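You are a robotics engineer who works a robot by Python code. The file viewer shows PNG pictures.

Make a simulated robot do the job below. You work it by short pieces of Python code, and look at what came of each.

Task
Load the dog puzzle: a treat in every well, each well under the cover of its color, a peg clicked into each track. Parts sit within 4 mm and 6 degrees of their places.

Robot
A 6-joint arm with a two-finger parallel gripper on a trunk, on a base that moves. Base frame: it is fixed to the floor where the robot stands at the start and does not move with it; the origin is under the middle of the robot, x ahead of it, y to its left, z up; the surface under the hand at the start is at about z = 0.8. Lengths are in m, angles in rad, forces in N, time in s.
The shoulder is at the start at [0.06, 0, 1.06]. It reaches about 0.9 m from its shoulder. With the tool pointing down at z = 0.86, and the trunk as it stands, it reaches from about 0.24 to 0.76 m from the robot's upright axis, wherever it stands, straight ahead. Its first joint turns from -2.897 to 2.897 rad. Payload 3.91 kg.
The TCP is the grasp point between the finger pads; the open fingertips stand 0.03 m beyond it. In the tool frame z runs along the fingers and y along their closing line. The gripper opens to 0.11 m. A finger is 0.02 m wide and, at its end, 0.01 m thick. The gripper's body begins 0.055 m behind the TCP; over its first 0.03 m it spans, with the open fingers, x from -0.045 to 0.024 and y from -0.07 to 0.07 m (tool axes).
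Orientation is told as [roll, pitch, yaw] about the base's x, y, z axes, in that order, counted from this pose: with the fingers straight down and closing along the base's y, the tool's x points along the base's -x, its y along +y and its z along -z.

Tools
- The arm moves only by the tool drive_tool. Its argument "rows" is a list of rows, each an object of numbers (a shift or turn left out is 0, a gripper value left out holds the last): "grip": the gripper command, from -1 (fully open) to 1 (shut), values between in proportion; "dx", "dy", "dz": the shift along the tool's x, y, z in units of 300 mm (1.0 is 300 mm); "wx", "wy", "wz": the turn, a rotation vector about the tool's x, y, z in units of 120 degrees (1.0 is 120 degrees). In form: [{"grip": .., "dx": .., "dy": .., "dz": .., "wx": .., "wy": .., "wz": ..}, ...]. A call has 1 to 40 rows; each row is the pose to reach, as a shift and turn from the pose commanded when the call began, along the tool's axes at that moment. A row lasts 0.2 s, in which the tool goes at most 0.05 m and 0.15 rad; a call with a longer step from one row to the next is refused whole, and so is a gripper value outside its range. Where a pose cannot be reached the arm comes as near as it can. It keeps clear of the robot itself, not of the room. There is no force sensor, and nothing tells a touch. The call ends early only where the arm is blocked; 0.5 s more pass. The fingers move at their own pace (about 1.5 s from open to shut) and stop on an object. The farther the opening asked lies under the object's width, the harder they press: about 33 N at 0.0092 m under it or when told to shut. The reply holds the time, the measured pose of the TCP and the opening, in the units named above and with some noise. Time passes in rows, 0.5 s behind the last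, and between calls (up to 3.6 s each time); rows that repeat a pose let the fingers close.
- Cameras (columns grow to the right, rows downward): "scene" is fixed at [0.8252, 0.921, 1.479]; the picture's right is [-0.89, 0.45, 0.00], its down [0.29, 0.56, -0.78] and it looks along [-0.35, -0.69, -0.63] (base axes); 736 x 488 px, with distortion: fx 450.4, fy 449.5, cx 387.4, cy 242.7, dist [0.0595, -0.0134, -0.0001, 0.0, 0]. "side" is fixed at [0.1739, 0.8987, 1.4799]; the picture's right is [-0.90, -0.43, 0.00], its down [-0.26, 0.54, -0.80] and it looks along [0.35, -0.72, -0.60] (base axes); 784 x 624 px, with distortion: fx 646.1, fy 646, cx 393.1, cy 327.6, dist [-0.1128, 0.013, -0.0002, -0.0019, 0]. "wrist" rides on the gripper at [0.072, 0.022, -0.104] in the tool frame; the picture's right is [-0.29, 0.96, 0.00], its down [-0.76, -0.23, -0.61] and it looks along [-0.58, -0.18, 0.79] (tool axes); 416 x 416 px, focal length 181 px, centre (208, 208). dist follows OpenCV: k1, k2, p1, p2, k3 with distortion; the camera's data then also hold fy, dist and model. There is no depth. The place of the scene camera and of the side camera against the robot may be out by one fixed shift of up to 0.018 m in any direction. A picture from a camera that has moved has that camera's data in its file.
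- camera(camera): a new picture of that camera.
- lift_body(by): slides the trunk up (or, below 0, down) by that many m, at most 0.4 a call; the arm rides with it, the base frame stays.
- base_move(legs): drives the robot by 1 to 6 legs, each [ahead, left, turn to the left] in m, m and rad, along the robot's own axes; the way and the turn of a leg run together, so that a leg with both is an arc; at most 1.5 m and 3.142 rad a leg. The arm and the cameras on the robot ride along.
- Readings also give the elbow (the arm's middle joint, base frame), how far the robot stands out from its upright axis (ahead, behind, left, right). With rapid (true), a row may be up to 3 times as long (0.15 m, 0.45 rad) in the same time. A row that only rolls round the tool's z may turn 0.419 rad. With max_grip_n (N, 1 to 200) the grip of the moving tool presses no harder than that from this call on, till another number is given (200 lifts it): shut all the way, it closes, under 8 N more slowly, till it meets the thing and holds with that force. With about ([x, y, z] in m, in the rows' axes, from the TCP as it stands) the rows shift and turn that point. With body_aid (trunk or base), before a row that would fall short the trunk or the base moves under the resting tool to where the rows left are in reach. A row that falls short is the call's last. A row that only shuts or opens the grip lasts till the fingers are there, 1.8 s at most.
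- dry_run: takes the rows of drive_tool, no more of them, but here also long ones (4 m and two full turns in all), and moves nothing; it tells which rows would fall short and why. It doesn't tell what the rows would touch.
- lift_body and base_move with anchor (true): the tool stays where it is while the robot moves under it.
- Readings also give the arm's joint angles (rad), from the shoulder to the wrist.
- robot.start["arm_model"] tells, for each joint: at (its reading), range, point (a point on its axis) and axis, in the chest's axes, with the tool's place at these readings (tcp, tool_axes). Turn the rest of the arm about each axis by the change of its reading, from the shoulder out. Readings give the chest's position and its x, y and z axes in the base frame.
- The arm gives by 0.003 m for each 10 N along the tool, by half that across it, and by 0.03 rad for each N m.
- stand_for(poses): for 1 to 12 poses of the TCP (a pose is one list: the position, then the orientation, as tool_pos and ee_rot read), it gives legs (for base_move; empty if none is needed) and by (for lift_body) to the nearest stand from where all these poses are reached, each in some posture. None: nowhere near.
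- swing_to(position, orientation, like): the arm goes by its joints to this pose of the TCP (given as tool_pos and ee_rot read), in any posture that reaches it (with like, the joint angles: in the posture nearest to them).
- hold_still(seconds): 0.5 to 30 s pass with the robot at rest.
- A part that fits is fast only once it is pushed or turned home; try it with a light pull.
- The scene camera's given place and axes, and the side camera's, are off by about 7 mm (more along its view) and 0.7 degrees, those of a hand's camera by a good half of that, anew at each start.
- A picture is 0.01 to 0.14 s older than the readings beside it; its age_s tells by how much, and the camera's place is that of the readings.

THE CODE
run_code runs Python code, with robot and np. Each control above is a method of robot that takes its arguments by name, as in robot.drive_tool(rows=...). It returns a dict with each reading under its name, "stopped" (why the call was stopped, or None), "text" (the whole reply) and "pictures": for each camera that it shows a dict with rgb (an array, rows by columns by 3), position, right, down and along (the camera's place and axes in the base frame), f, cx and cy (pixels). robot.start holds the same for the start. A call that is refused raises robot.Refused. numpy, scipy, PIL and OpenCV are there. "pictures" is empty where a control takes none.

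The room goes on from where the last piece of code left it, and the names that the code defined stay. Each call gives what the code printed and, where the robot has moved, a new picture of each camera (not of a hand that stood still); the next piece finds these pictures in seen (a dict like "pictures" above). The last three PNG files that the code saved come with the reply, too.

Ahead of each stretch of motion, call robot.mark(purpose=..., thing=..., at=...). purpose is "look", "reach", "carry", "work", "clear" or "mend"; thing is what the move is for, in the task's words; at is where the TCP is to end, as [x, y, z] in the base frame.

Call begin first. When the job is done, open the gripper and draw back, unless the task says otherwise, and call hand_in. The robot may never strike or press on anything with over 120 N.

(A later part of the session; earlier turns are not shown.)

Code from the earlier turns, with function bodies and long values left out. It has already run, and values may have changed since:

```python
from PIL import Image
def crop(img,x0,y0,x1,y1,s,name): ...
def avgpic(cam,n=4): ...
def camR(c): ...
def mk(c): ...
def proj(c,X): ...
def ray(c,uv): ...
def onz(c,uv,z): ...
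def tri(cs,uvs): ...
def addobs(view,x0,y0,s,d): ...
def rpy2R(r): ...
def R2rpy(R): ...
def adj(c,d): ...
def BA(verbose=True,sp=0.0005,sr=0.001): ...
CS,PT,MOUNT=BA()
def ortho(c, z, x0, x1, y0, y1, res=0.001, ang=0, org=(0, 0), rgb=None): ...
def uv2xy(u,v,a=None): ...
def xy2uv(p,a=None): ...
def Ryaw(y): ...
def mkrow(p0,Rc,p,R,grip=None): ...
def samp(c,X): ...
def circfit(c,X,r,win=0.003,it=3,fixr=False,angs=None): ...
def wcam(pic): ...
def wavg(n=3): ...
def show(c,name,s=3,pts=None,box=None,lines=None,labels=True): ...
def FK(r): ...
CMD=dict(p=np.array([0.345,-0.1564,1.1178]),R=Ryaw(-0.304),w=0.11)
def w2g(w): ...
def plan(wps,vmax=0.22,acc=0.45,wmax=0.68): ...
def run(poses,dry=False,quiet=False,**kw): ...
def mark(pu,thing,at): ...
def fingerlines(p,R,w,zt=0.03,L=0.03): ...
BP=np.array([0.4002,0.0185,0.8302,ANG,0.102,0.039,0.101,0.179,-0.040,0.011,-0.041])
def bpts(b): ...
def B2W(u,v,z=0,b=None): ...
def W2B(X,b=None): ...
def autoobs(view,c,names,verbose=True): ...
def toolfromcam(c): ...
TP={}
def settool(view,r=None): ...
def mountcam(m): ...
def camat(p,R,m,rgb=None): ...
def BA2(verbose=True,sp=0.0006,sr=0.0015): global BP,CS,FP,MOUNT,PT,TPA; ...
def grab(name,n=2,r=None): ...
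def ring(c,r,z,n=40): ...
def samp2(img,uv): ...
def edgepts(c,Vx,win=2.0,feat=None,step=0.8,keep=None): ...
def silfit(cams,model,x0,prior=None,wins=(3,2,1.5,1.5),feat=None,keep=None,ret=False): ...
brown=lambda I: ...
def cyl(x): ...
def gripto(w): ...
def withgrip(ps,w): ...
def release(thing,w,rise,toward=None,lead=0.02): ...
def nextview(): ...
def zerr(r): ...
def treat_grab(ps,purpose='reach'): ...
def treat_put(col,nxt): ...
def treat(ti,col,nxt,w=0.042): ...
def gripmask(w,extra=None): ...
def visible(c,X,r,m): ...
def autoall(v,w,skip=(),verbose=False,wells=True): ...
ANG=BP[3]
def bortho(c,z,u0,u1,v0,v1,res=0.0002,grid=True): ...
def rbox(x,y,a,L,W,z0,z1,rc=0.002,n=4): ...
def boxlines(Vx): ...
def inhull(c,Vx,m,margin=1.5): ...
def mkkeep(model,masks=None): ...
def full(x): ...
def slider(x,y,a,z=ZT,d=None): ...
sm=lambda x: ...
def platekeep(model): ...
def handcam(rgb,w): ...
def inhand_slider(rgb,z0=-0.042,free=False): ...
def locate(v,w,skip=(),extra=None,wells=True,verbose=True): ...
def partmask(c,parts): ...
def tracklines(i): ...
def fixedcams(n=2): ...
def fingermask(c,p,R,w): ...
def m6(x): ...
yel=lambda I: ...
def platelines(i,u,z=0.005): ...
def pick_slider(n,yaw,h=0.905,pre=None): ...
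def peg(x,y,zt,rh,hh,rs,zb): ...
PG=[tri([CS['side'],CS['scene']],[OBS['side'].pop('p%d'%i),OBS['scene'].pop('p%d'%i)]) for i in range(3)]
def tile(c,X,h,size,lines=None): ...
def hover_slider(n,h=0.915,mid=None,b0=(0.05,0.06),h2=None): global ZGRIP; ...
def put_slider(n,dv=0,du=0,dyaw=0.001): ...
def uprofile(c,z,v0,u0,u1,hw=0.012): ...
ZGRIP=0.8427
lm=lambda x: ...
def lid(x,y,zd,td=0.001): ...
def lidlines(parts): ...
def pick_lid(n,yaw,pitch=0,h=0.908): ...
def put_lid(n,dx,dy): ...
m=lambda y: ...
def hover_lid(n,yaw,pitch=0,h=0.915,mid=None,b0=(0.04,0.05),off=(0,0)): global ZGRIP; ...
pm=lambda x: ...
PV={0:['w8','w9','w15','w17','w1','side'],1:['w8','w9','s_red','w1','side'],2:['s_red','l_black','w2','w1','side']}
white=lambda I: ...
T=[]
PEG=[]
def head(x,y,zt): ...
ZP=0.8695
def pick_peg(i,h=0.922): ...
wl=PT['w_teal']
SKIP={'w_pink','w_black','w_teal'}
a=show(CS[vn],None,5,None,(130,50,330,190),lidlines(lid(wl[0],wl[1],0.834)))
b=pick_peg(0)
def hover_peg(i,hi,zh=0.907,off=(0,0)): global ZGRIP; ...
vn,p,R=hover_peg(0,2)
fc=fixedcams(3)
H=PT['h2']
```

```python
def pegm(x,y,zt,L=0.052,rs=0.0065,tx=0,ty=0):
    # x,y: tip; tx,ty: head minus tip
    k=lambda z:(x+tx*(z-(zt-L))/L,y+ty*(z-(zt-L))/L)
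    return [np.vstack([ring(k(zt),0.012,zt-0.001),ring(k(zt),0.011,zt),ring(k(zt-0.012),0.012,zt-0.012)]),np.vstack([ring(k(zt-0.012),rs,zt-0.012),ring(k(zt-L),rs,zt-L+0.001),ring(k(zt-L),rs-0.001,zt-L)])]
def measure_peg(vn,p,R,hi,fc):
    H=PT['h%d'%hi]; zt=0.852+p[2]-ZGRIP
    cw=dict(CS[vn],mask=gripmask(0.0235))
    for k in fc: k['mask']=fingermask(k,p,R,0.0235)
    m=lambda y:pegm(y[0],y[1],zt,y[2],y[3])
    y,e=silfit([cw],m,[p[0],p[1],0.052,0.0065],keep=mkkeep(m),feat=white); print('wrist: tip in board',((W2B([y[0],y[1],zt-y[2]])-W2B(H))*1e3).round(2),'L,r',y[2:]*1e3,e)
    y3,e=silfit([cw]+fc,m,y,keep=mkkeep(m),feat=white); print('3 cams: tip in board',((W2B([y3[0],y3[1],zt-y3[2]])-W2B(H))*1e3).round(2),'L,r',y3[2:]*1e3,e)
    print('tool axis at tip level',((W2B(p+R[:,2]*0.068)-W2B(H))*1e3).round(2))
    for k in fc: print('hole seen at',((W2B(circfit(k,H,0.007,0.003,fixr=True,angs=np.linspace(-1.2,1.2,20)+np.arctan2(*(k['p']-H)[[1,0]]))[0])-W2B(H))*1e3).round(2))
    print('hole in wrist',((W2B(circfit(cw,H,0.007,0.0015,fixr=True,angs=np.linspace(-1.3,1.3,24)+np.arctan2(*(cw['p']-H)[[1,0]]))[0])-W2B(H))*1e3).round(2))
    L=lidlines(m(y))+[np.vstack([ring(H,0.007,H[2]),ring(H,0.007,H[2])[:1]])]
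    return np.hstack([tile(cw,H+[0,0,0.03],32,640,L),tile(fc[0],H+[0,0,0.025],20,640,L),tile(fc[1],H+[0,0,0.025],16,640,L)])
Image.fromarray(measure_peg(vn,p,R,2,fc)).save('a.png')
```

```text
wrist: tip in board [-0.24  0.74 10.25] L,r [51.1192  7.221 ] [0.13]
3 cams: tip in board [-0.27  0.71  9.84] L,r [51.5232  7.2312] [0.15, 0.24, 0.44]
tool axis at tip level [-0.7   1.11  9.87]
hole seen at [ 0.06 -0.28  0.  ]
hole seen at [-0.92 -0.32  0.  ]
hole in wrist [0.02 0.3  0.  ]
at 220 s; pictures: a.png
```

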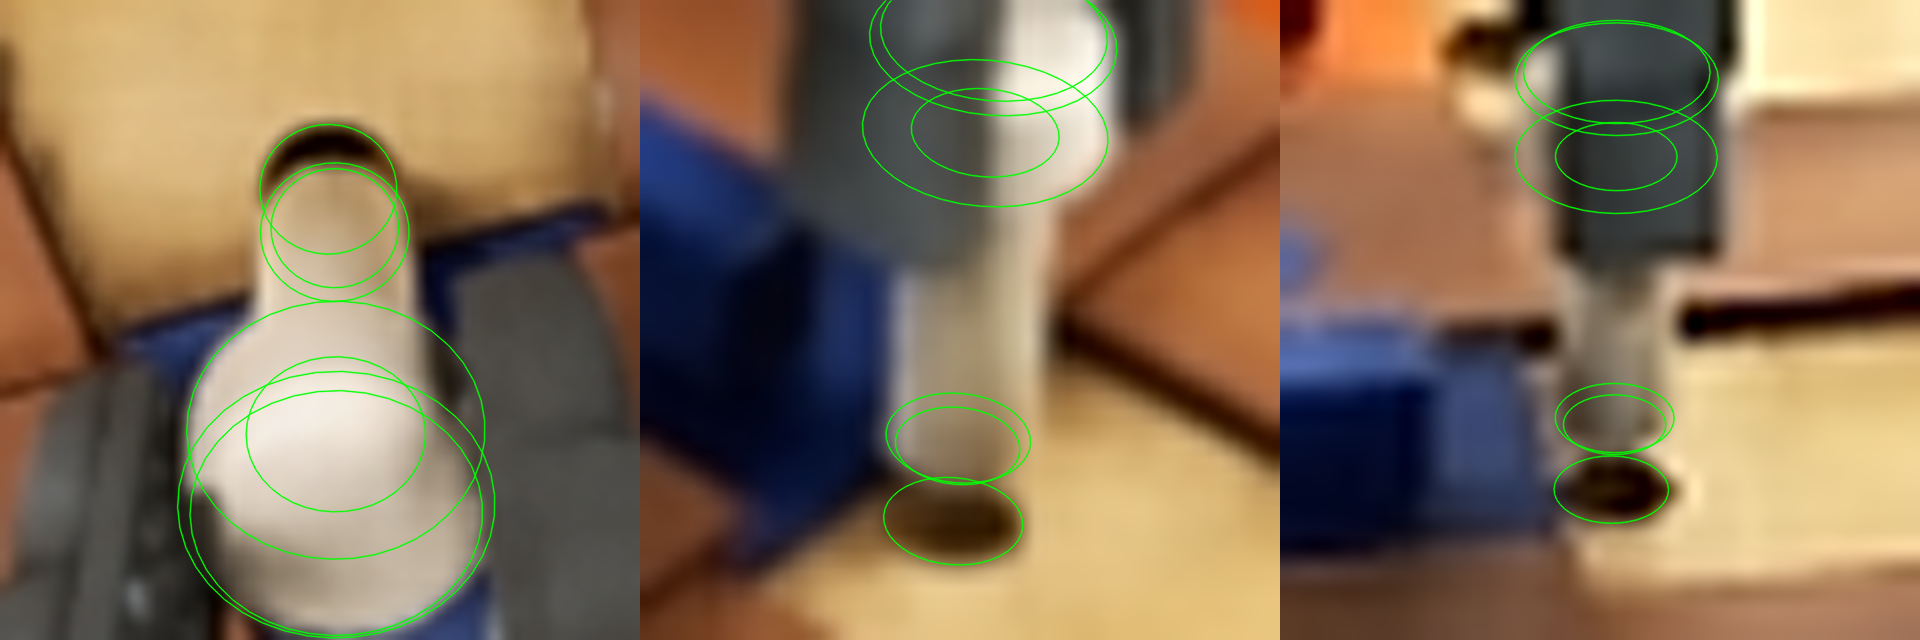

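```python
def pegstate(tag=''):
    vn,c=nextview()
    p,R=locate(vn,0.024,extra=PM,skip=SKIP,verbose=False)
    hc=handcam(c['rgb'],0.0235); m=lambda y:head(y[0],y[1],y[2])
    y,e=silfit([hc],m,[0,0,0.852-ZGRIP],keep=mkkeep(m),feat=white)
    print(tag,'tip depth mm',((BP[2]-(p[2]-ZGRIP+0.8003))*1e3).round(1),'head in hand',(y*1e3).round(1),e)
    return vn,p,R
PM=partmask(handcam(None,0.024),peg(0,0,-0.016,0.013,0.013,0.008,-0.07))
e=CMD['p']+np.r_[uv2xy(0.0003,-0.0008),0]; m=e.copy(); m[2]=0.901; e[2]=ZGRIP+0.0295-0.005
mark('work','peg',e); r=run(plan([dict(p=m,v=0.03,b=0.001),dict(p=e,v=0.015)]))
vn,p,R=pegstate()
fc=fixedcams(1); H=PT['h2']
Image.fromarray(np.hstack([tile(CS[vn],H+[0,0,0.02],32,640),tile(fc[0],H+[0,0,0.02],20,640),tile(fc[1],H+[0,0,0.02],16,640)])).save('a.png')
```

```text
t 221.3 n 4 cmd [0.4292 0.1103 0.893 ] err mm [ 0.1  0.6 -0.5] fk [0.3 1.  0.7] rot mrad [ 4.  1. -1.] w 0.0225 chest z 1.0604 stopped None
w58 tool-cmd mm [-0.4  0.9  0.4] mrad [ 5.3  1.  -1.4]
w58 ['h0', 'h1', 'd_green', 'd_orange'] tool in board mm [ -0.1 100.   63.9] true-cmd mm [-0.2  1.   0.7] mrad [ 4.8  1.2 -1.1]
 tip depth mm 4.3 head in hand [  0.2   0.  -16.7] [0.08]
at 221 s; pictures: scene, wrist, side, a.png
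```

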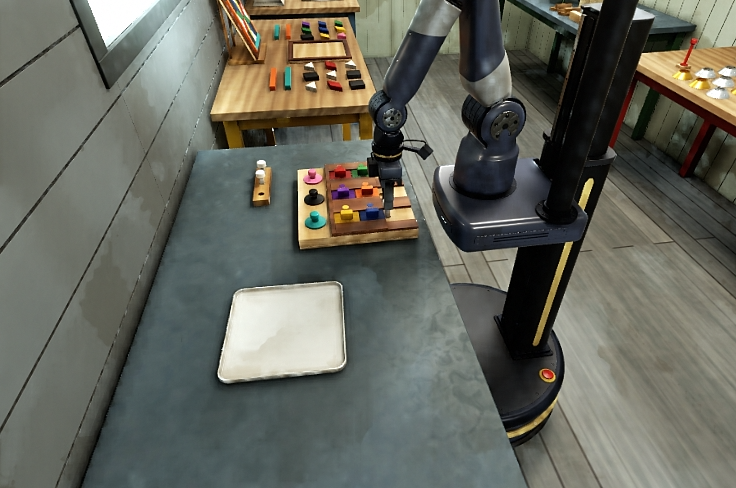

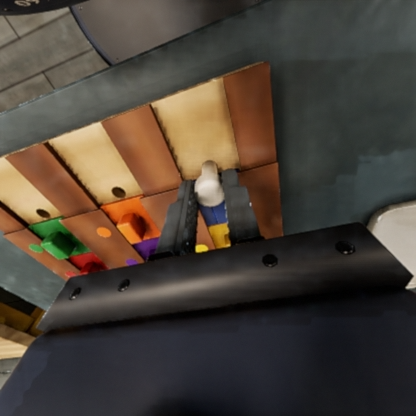

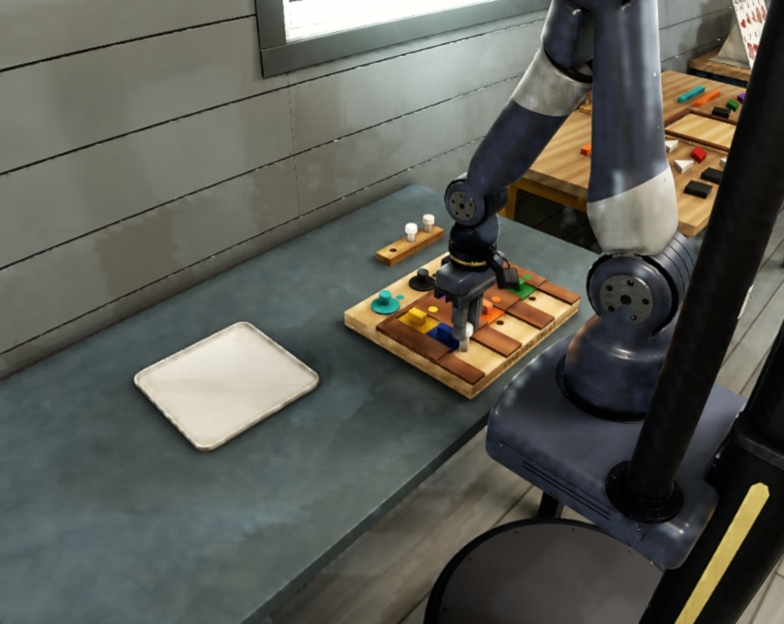

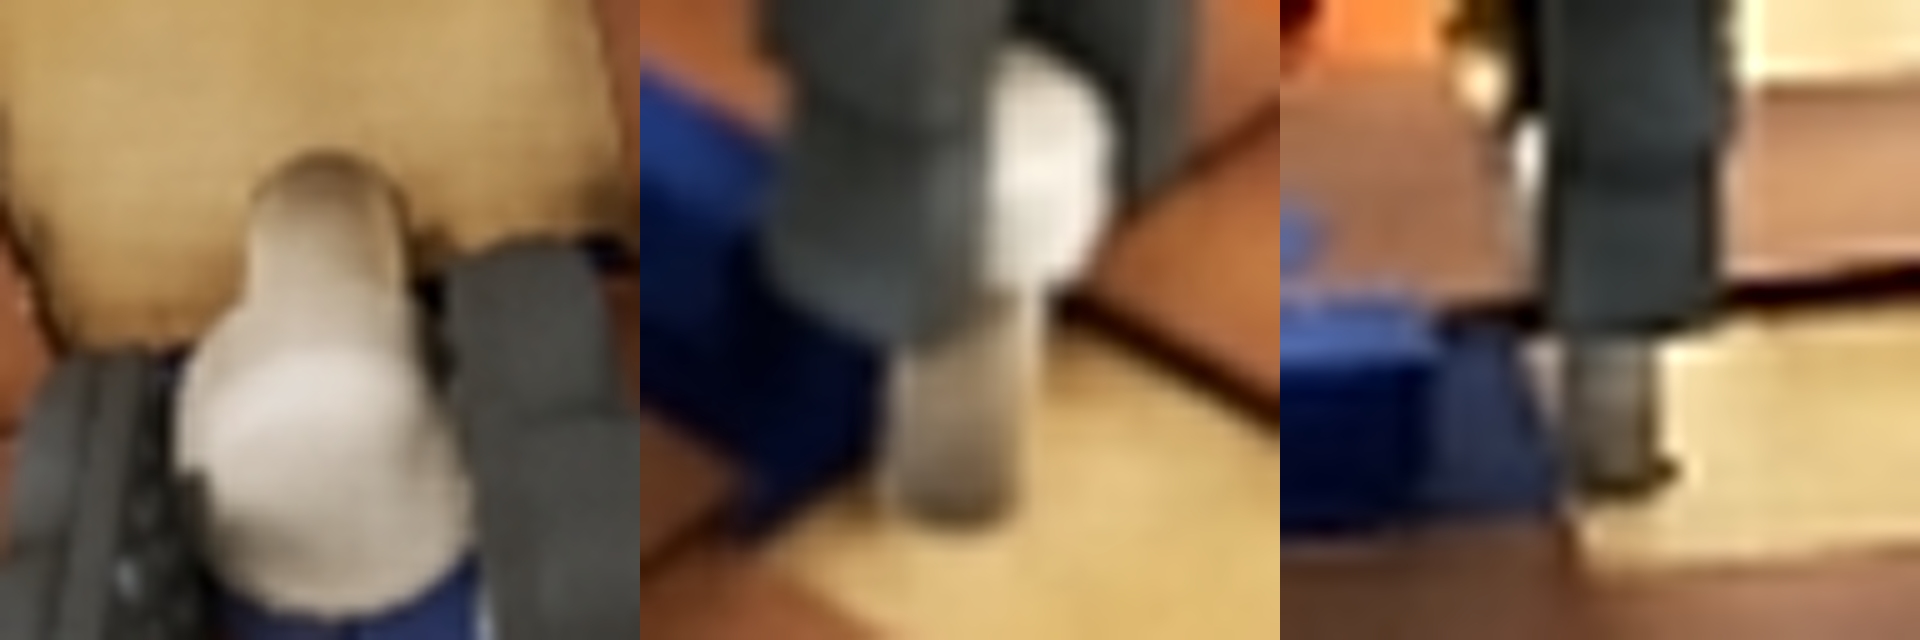

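```python
for v,hi in [('w37',2),('w41',1),('w46',0),('w42',1),('w38',2),('w47',0),('w17',0),('w19',1),('w21',2)]:
    c=CS[v]; H=PT['h%d'%hi]; a0=np.arctan2(*(H-c['p'])[[1,0]]); th=a0+np.linspace(-0.5,0.5,9)
    ds=np.arange(-0.004,0.04,0.0002)
    I=np.array([samp(c,H+np.stack([0.0072*np.cos(th),0.0072*np.sin(th),-d+0*th],-1)).mean() for d in ds])
    g=-np.gradient(np.log(I+15)); k=ds>0.010; w=np.clip(g[k]-0.5*g[k].max(),0,None); k0=ds<0.006; w0=np.clip(g[k0]-0.5*g[k0].max(),0,None)
    print(v,'rim',(w0*ds[k0]).sum()/w0.sum()*1e3,'bottom',(w*ds[k]).sum()/w.sum()*1e3)
```

```text
w37 rim 0.7402840737089698 bottom 20.287265826274577
w41 rim 0.9072474450492262 bottom 22.08970992541112
w46 rim 1.3260373616179104 bottom 21.6682628815629
w42 rim 1.5119100287283778 bottom 22.55954600546747
w38 rim 1.8982066369171204 bottom 22.235233285545906
w47 rim 2.4020417869249195 bottom 23.65413850085076
w17 rim 1.8020601447190838 bottom 21.690331078523947
w19 rim 1.8764178149509703 bottom 22.06735778067943
w21 rim 1.508616111038152 bottom 21.927236027644316
at 221 s; pictures: none, as the robot has not moved
```

```python
e=CMD['p'].copy(); e[2]=ZGRIP+0.0295-0.0285
mark('work','peg',e+[0,0,0.008]); r=run(plan([dict(p=e,v=0.025)]))
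vn,p,R=pegstate()
fc=fixedcams(1); H=PT['h2']
Image.fromarray(np.hstack([tile(CS[vn],H+[0,0,0.02],32,600),tile(fc[0],H+[0,0,0.02],20,600),tile(fc[1],H+[0,0,0.02],16,600)])).save('a.png')
```

```text
t 222.7 n 5 cmd [0.4292 0.1103 0.8695] err mm [0.7 0.7 6.6] fk [-0.5  1.2  7.1] rot mrad [ 2. -1. -1.] w 0.0225 chest z 1.0604 stopped None
w59 tool-cmd mm [0.4 1.2 6.9] mrad [ 2.   1.1 -0.3]
w59 ['h0', 'h1', 'd_orange'] tool in board mm [ -0.4 100.   46.5] true-cmd mm [-0.4  1.   6.8] mrad [ 2.2  1.3 -0.8]
 tip depth mm 21.7 head in hand [ -0.1   0.4 -15.9] [0.17]
at 223 s; pictures: scene, wrist, side, a.png
```

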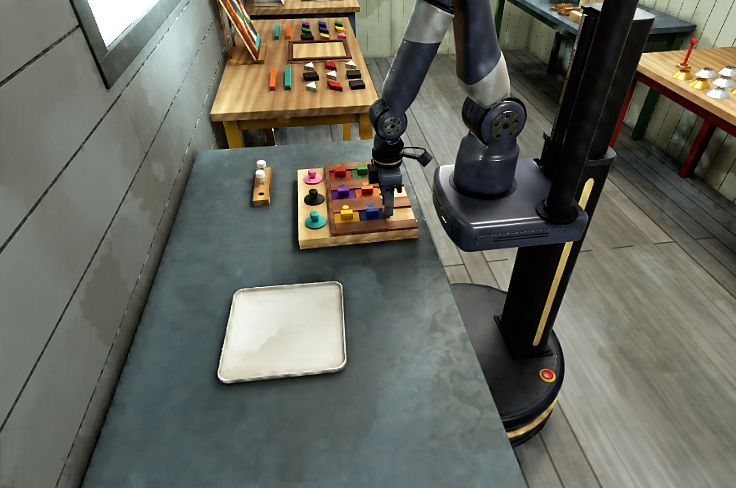

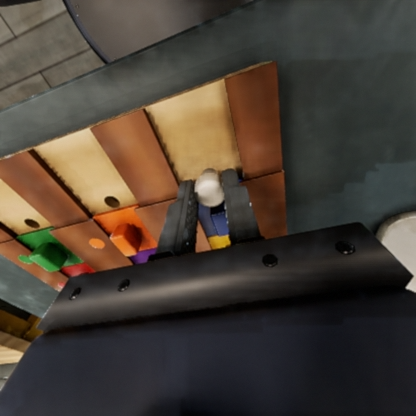

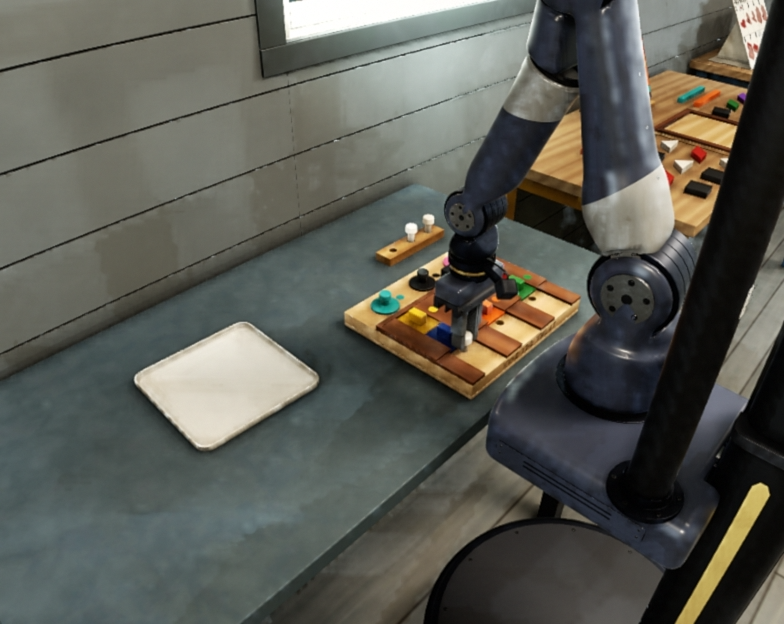

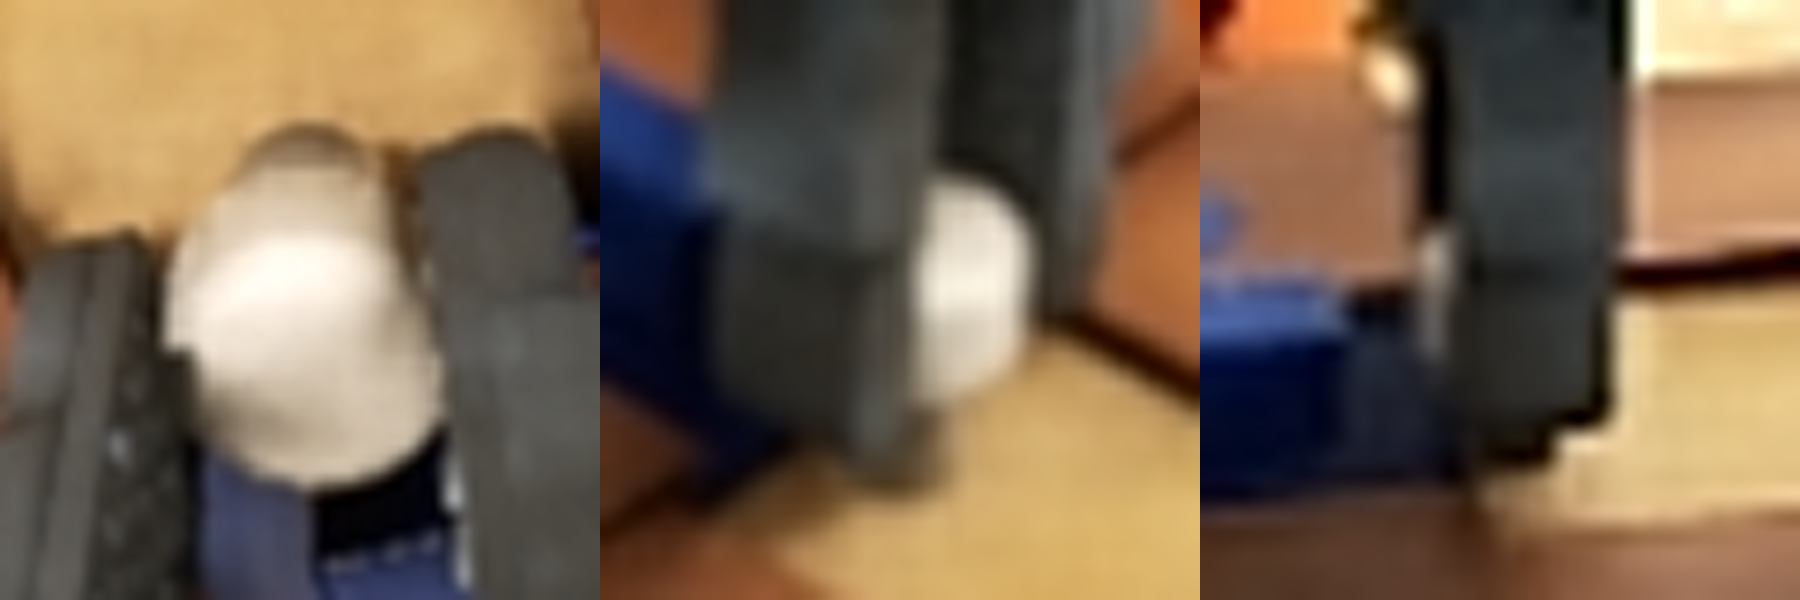

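```python
zhome=p[2]
e=CMD['p'].copy(); e[2]=zhome+0.0023
mark('work','peg',e); r=run(plan([dict(p=e,v=0.03)]))
vn,p,R=pegstate(); print('rose by mm',(p[2]-zhome)*1e3)
```

```text
t 223.4 n 2 cmd [0.4292 0.1103 0.8786] err mm [ 0.8  0.7 -2.1] fk [ 0.4  0.2 -1.7] rot mrad [ 4.  1. -1.] w 0.0225 chest z 1.0593 stopped None
w60 tool-cmd mm [ 0.3  0.3 -1.3] mrad [ 3.8  2.5 -0.9]
w60 ['h1', 'd_green', 'd_orange'] tool in board mm [-0.2 99.8 47. ] true-cmd mm [-0.2  0.8 -1.8] mrad [ 3.9  2.7 -1.2]
 tip depth mm 21.2 head in hand [ -0.1   0.6 -15.8] [0.16]
rose by mm 0.4585515675568086
at 223 s; pictures: scene, wrist, side
```

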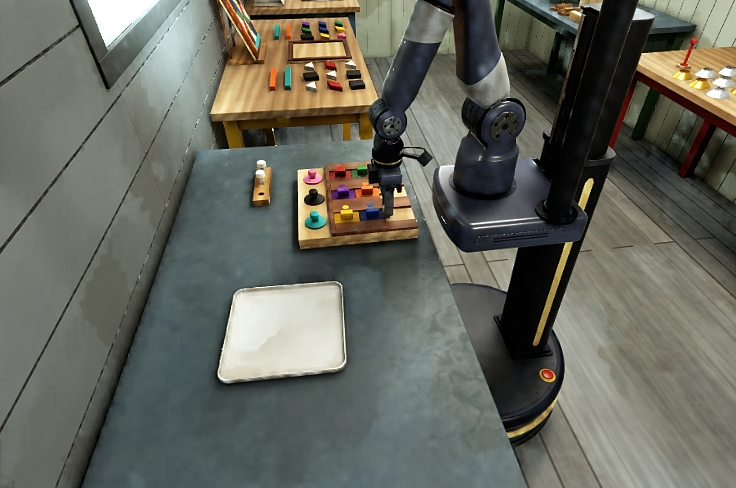

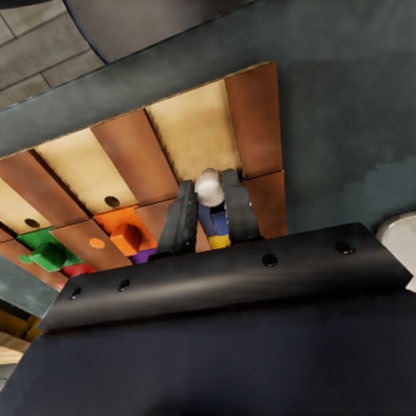

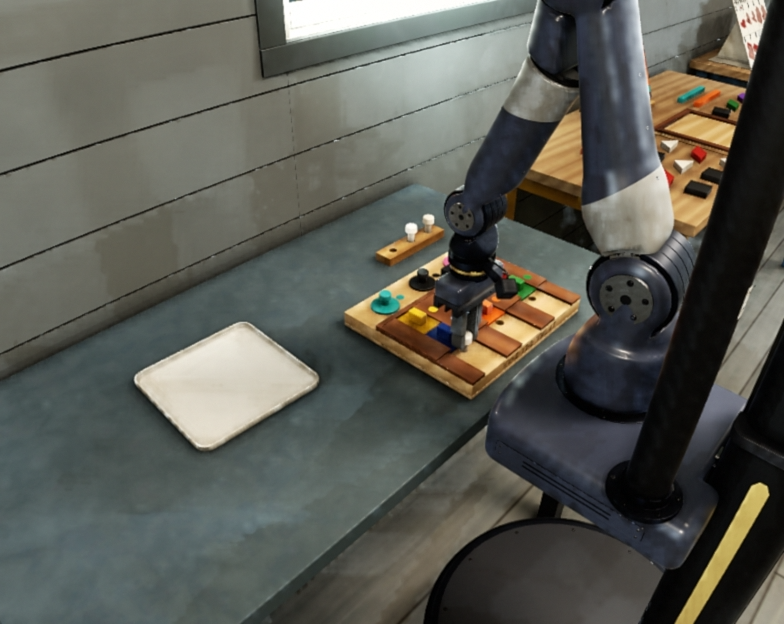

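```python
mark('clear','peg',CMD['p']); r=run([gripto(0.034)])
vn,c=nextview(); p2,R=locate(vn,0.034,extra=PM,skip=SKIP,verbose=False); print('sprang by mm',(p2[2]-p[2])*1e3)
c=dict(CS[vn],mask=gripmask(0.034)); H=PT['h2']; m=lambda y:head(H[0],H[1],y[0])
y,e=silfit([c],m,[0.861],keep=mkkeep(m),feat=white); print('head top over floor',(y[0]-BP[2])*1e3,e)
```

```text
t 223.9 n 1 cmd [0.4292 0.1103 0.8786] err mm [-1.1  0.3 -1.3] fk [-1.4  1.3  0.2] rot mrad [ 4.  1. -1.] w 0.0336 chest z 1.0603 stopped None
w61 tool-cmd mm [-1.1  0.1 -0.4] mrad [ 6.   2.4 -1.9]
w61 ['h0', 'h1', 'd_green', 'd_orange'] tool in board mm [ 0.1 99.2 49.1] true-cmd mm [-0.2  0.2  0.3] mrad [ 5.2  2.7 -1.5]
sprang by mm 2.1090268772497867
head top over floor 30.733680673632357 [0.16]
at 224 s; pictures: scene, wrist, side
```

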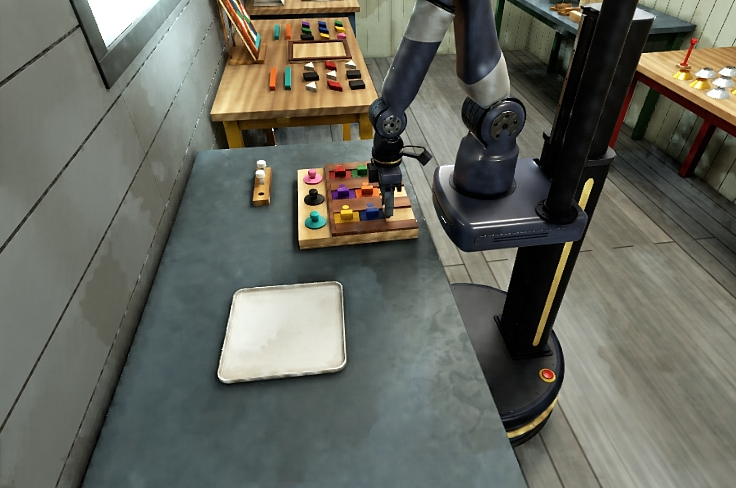

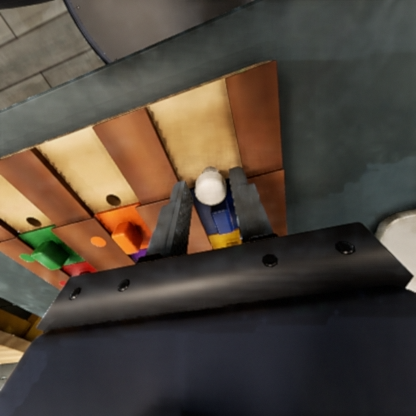

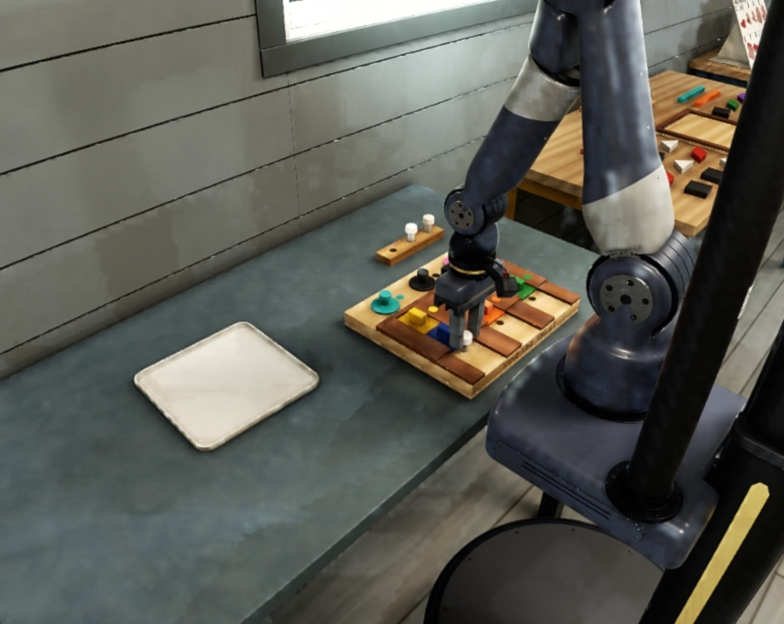

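```python
def rise(thing,dz,toward,lead=0.02):
    p=CMD['p'].copy(); top=p+[0,0,dz]; d=np.array([toward[0]-p[0],toward[1]-p[1],0]); d/=np.linalg.norm(d)
    ps=plan([dict(p=top-[0,0,0.006],b=(0.012,0.012)),dict(p=top+d*lead)])
    mark('clear',thing,ps[-1][0]); return run(ps)
for i in (1,2):
    m=lambda y:head(y[0],y[1],0.852); c=dict(CS['p_0'],mask=gripmask(0.04))
    y,e=silfit([c],m,PEG[i][:2],keep=mkkeep(m),feat=white); print(i,y,PEG[i][:2],e)
rise('peg',0.04,PEG[1])
vn,c=nextview(); locate(vn,0.034,skip=SKIP|{'h2'},verbose=False)
a=show(CS[vn],None,5,None,(110,60,310,200),lidlines(head(H[0],H[1],BP[2]+0.0307)))
b=pick_peg(1,h=0.92)
Image.fromarray(np.hstack([a,b])).save('a.png')
```

```text
1 [ 0.6612 -0.1961] [ 0.661  -0.1957] [0.25]
2 [ 0.6449 -0.248 ] [ 0.6446 -0.2484] [0.25]
t 225.0 n 4 cmd [0.4412 0.0944 0.9186] err mm [-0.6 -0.4 -0.3] fk [-1.2  1.3  0.3] rot mrad [ 4.  1. -1.] w 0.0336 chest z 1.0602 stopped None
w62 tool-cmd mm [-0.5 -0.3  0.2] mrad [ 5.3  2.4 -0.9]
w62 ['h0', 'h1', 'd_red', 'd_green', 'd_orange', 'd_yellow'] tool in board mm [16.2 87.5 89. ] true-cmd mm [-0.4  0.1  0.2] mrad [ 4.8  2.4 -0.6]
t 228.9 n 14 cmd [ 0.661  -0.1957  0.8695] err mm [-1.1  0.8 -1. ] fk [-1.8  1.2 -1.5] rot mrad [-2.  4.  2.] w 0.0396 chest z 1.0599 stopped None
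p_1 tool-cmd mm [-1.1  1.7 -0.9] mrad [-1.6  4.2  1. ]
head in tool mm [-0.4 -0.6 22.6] [0.17] [ 0.66   -0.1948]
at 229 s; pictures: scene, wrist, side, a.png
```

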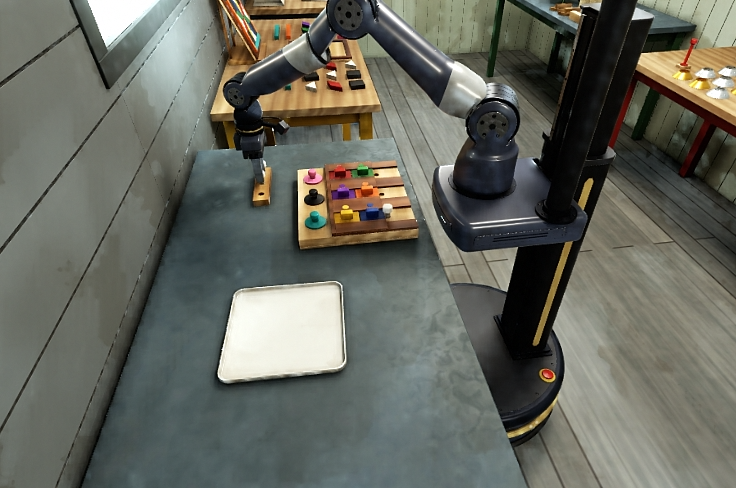

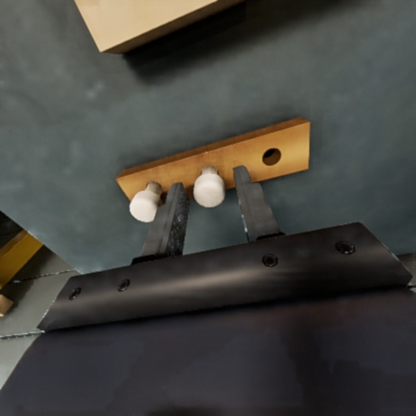

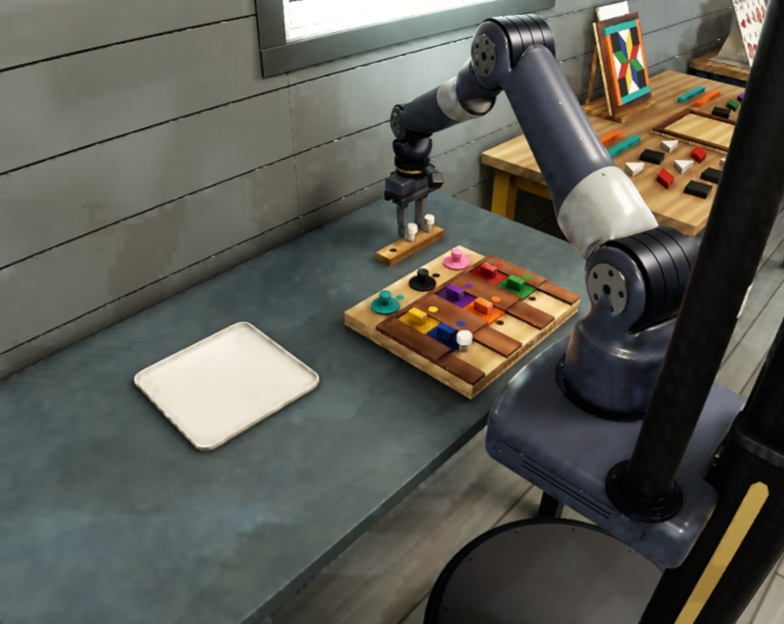

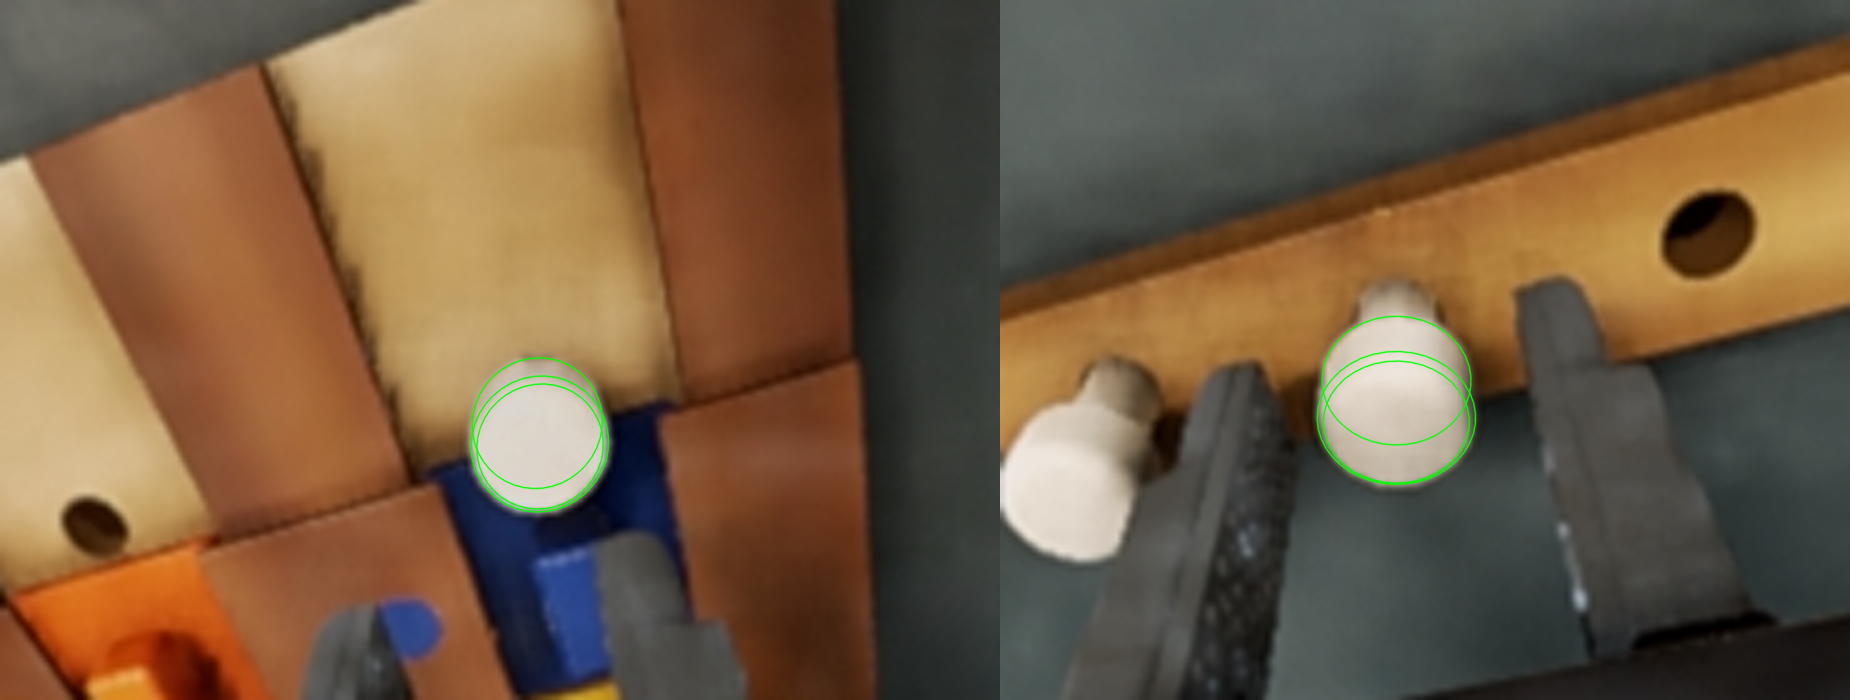

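```python
SKIP=SKIP|{'h2'}
vn,p,R=hover_peg(1,1,off=uv2xy(0.0,0.0005))
fc=fixedcams(2)
Image.fromarray(measure_peg(vn,p,R,1,fc)).save('a.png')
```

```text
t 230.2 n 1 cmd [ 0.661  -0.1957  0.8695] err mm [-0.7  0.5 -0.7] fk [-0.7  0.7 -0.2] rot mrad [ 5.  3. -1.] w 0.0229 chest z 1.0599 stopped None
t 234.5 n 16 cmd [0.3989 0.0154 0.907 ] err mm [ 1.2  1.7 -0.3] fk [ 0.9  0.2 -0.2] rot mrad [ 2. -2. -1.] w 0.0229 chest z 1.0597 stopped None
w63 tool-cmd mm [0.5 0.9 0.4] mrad [ 3.1 -0.6 -1.2]
w63 h0 r6.9 e0.10 d(-0.3,1.0); d_green r7.4 e0.12 d(-0.4,1.3); d_blue r7.7 e0.04 d(-0.1,0.9)
w63 ['h0', 'd_green', 'd_blue'] tool in board mm [ 0.6 -0.2 77.7] true-cmd mm [0.7 0.1 0.5] mrad [ 2.4 -0.5 -0.6]
wrist: tip in board [ 1.38 -0.49  9.72] L,r [50.9982  7.2693] [0.15]
3 cams: tip in board [ 1.4  -0.51  9.46] L,r [51.26   7.314] [0.16, 0.25, 0.83]
tool axis at tip level [ 0.58 -0.04  9.7 ]
hole seen at [-0.25 -0.18  0.  ]
hole seen at [-0.6   1.16  0.  ]
hole in wrist [-0.1   0.16  0.  ]
at 235 s; pictures: scene, wrist, side, a.png
```

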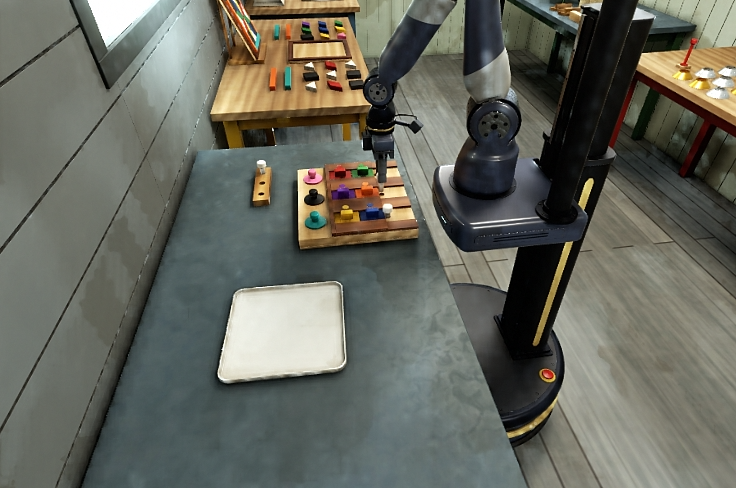

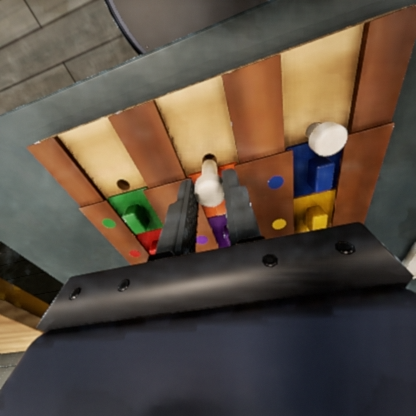

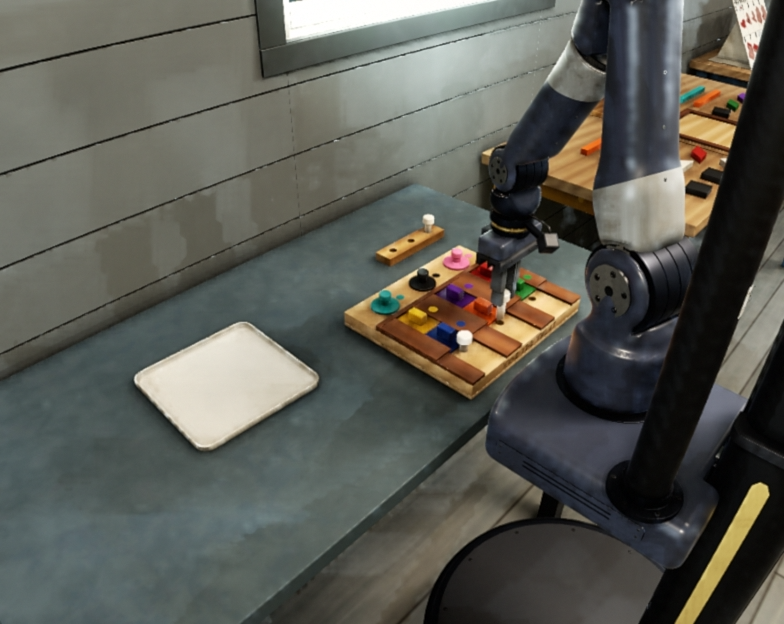

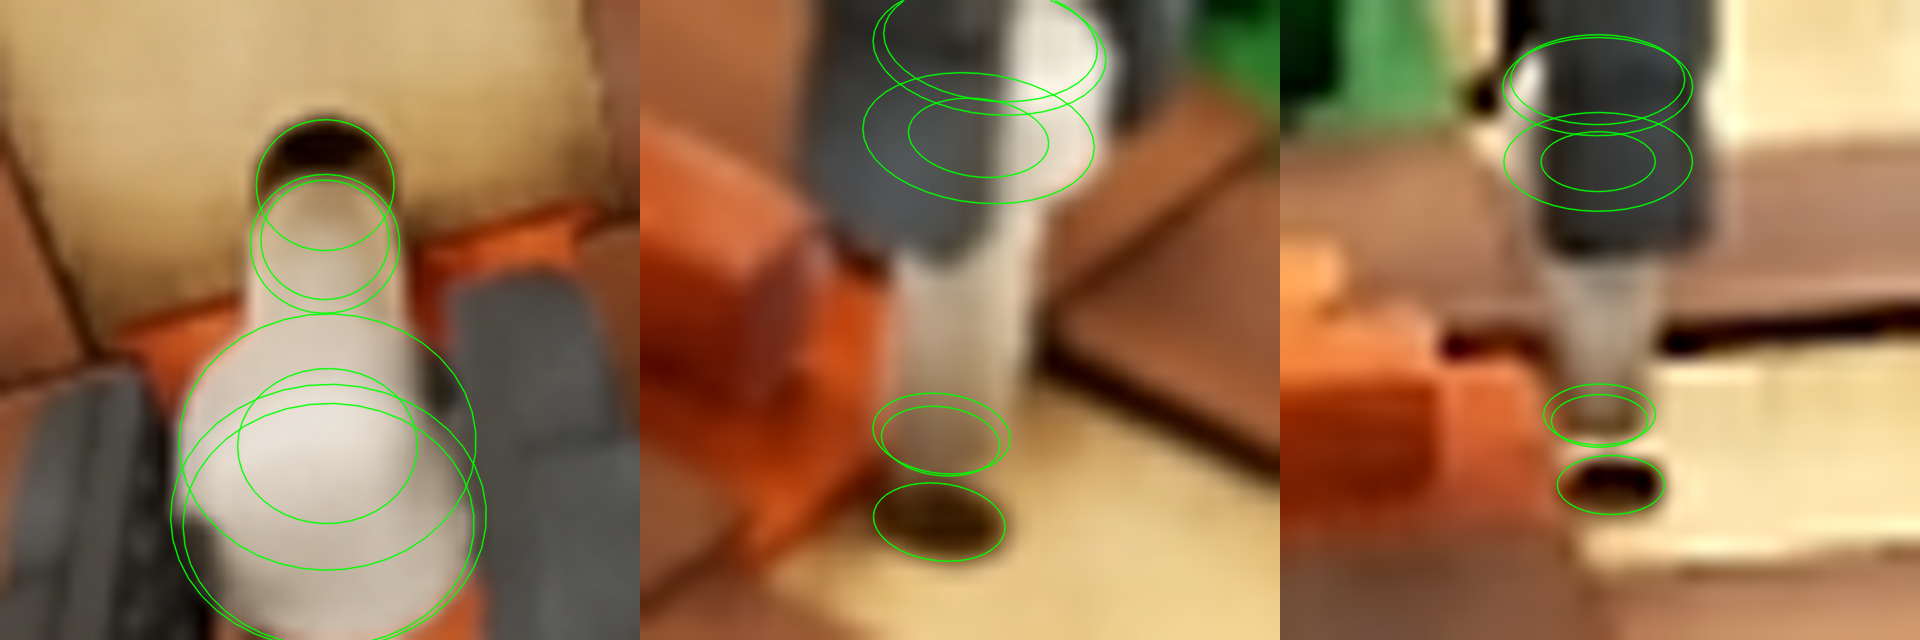

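```python
def start_peg(du,dv):
    e=CMD['p']+np.r_[uv2xy(du,dv),0]; m=e.copy(); m[2]=0.902; e[2]=ZGRIP+0.0295-0.005
    mark('work','peg',e); r=run(plan([dict(p=m,v=0.025,b=0.001),dict(p=e,v=0.015)]))
    vn,p,R=pegstate('started')
    assert p[2]-e[2]<0.0018,'peg stands on the rim'
    return vn,p,R
def press_peg(over=0.008):
    e=CMD['p'].copy(); e[2]=ZGRIP+0.0295-0.0205-over
    mark('work','peg',e+[0,0,over]); r=run(plan([dict(p=e,v=0.025)]))
    return pegstate('pressed')
start_peg(-0.0012,0.0006)
vn,p,R=press_peg(0.008)
fc=fixedcams(1); H=PT['h1']
Image.fromarray(np.hstack([tile(CS[vn],H+[0,0,0.02],32,600),tile(fc[0],H+[0,0,0.02],20,600),tile(fc[1],H+[0,0,0.02],16,600)])).save('a.png')
```

```text
t 235.9 n 5 cmd [0.398  0.0163 0.8935] err mm [ 0.9  0.2 -1.3] fk [ 0.6  1.  -0.8] rot mrad [ 2. -2. -1.] w 0.0229 chest z 1.0597 stopped None
w64 tool-cmd mm [ 0.6  0.5 -1.2] mrad [ 2.4 -1.7 -0.2]
w64 ['h0', 'd_green', 'd_blue'] tool in board mm [-1.   0.7 63.3] true-cmd mm [ 0.4  0.5 -0.4] mrad [ 1.8 -1.6  0.2]
started tip depth mm 5.4 head in hand [ -0.4   0.3 -15.2] [0.19]
t 237.2 n 5 cmd [0.398  0.0163 0.87  ] err mm [0.2 0.2 6.9] fk [0.5 0.2 5.8] rot mrad [-1. -6. -1.] w 0.0229 chest z 1.0601 stopped None
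w65 tool-cmd mm [0.7 0.7 6.8] mrad [ 0.1 -6.3  0.1]
w65 ['h0', 'd_green', 'd_blue'] tool in board mm [-1.2  0.3 46.7] true-cmd mm [0.1 0.2 6.5] mrad [-0.3 -6.1  0.1]
pressed tip depth mm 21.9 head in hand [  0.1   0.3 -15.9] [0.13]
at 237 s; pictures: scene, wrist, side, a.png
```

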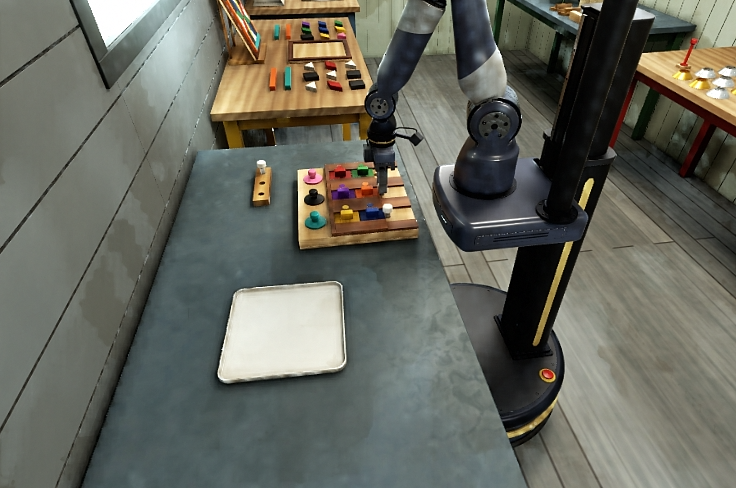

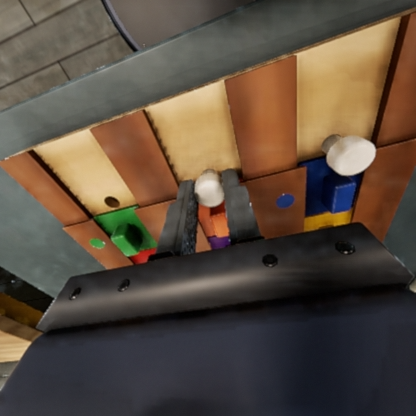

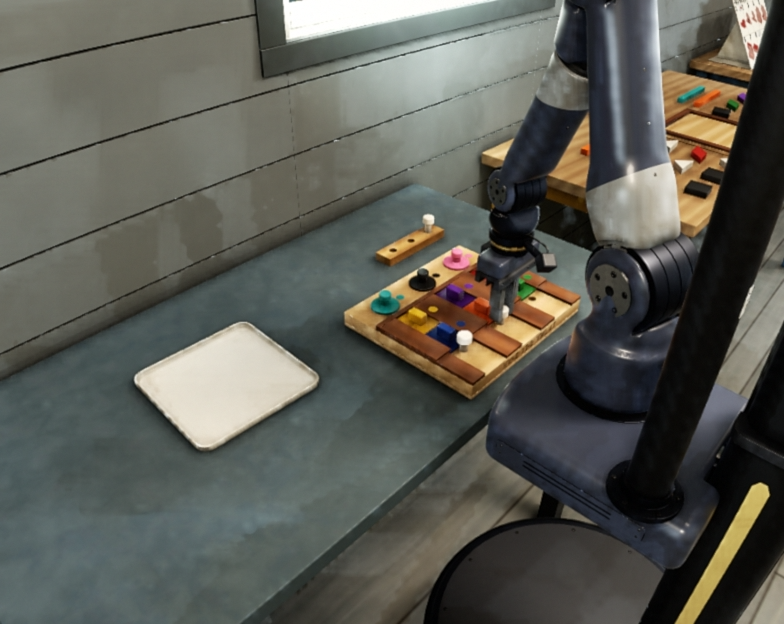

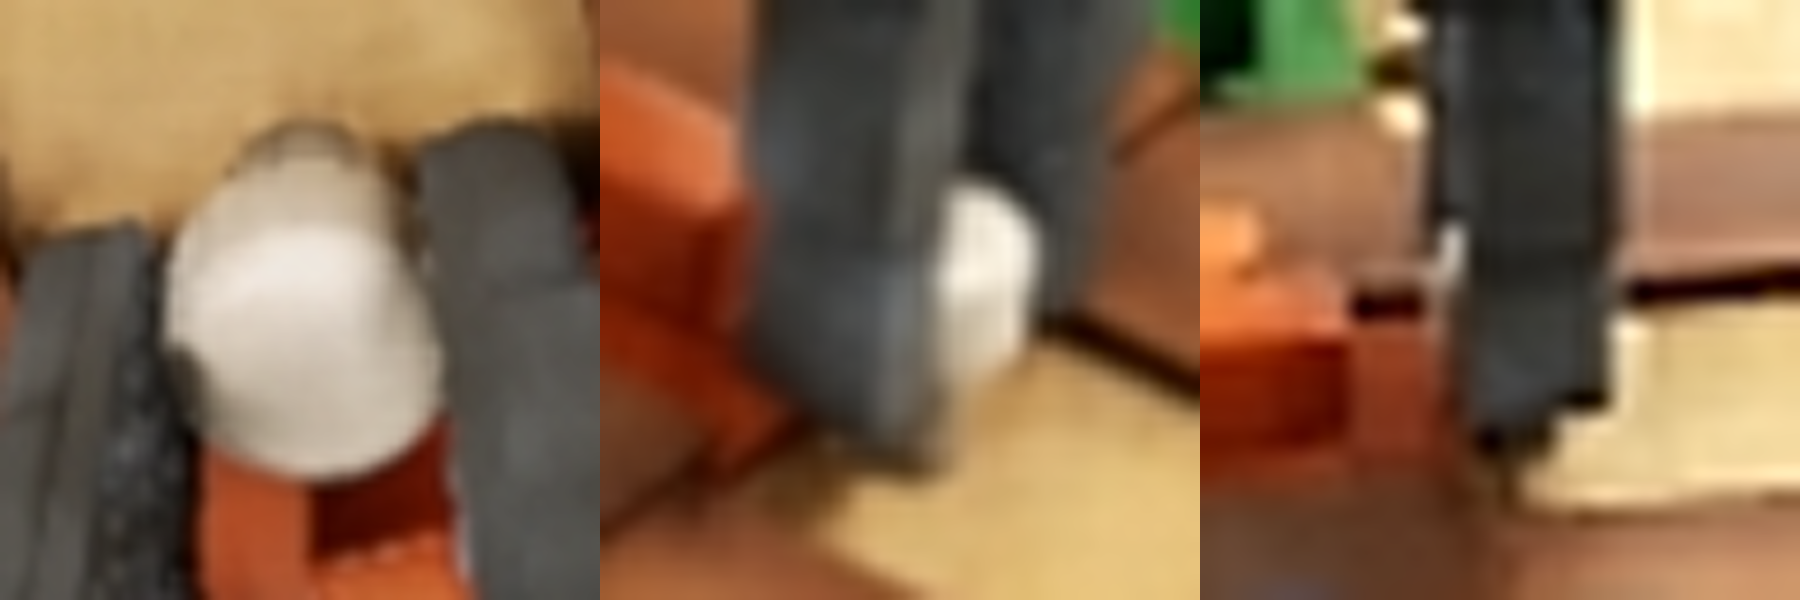

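```python
def pull_peg(p,d=0.0025):
    e=CMD['p'].copy(); e[2]=p[2]+d
    mark('work','peg',e); r=run(plan([dict(p=e,v=0.03)]))
    vn,p2,R=pegstate('pulled'); print('rose by mm',((p2[2]-p[2])*1e3).round(2),'of',d*1e3)
    return vn,p2,R
vn,p2,R=pull_peg(p)
```

```text
t 237.9 n 2 cmd [0.398  0.0163 0.879 ] err mm [ 0.3  0.2 -1.6] fk [ 0.6  0.3 -2.4] rot mrad [-0. -4. -1.] w 0.0229 chest z 1.0592 stopped None
w66 tool-cmd mm [-0.2 -0.2 -1.7] mrad [ 0.5 -4.3 -0.4]
w66 ['h0', 'd_green', 'd_blue'] tool in board mm [-1.1  0.3 47.1] true-cmd mm [ 0.1  0.2 -2.1] mrad [ 0.3 -4.3  0.1]
pulled tip depth mm 21.6 head in hand [  0.1   0.3 -16. ] [0.12]
rose by mm 0.35 of 2.5
at 238 s; pictures: scene, wrist, side
```

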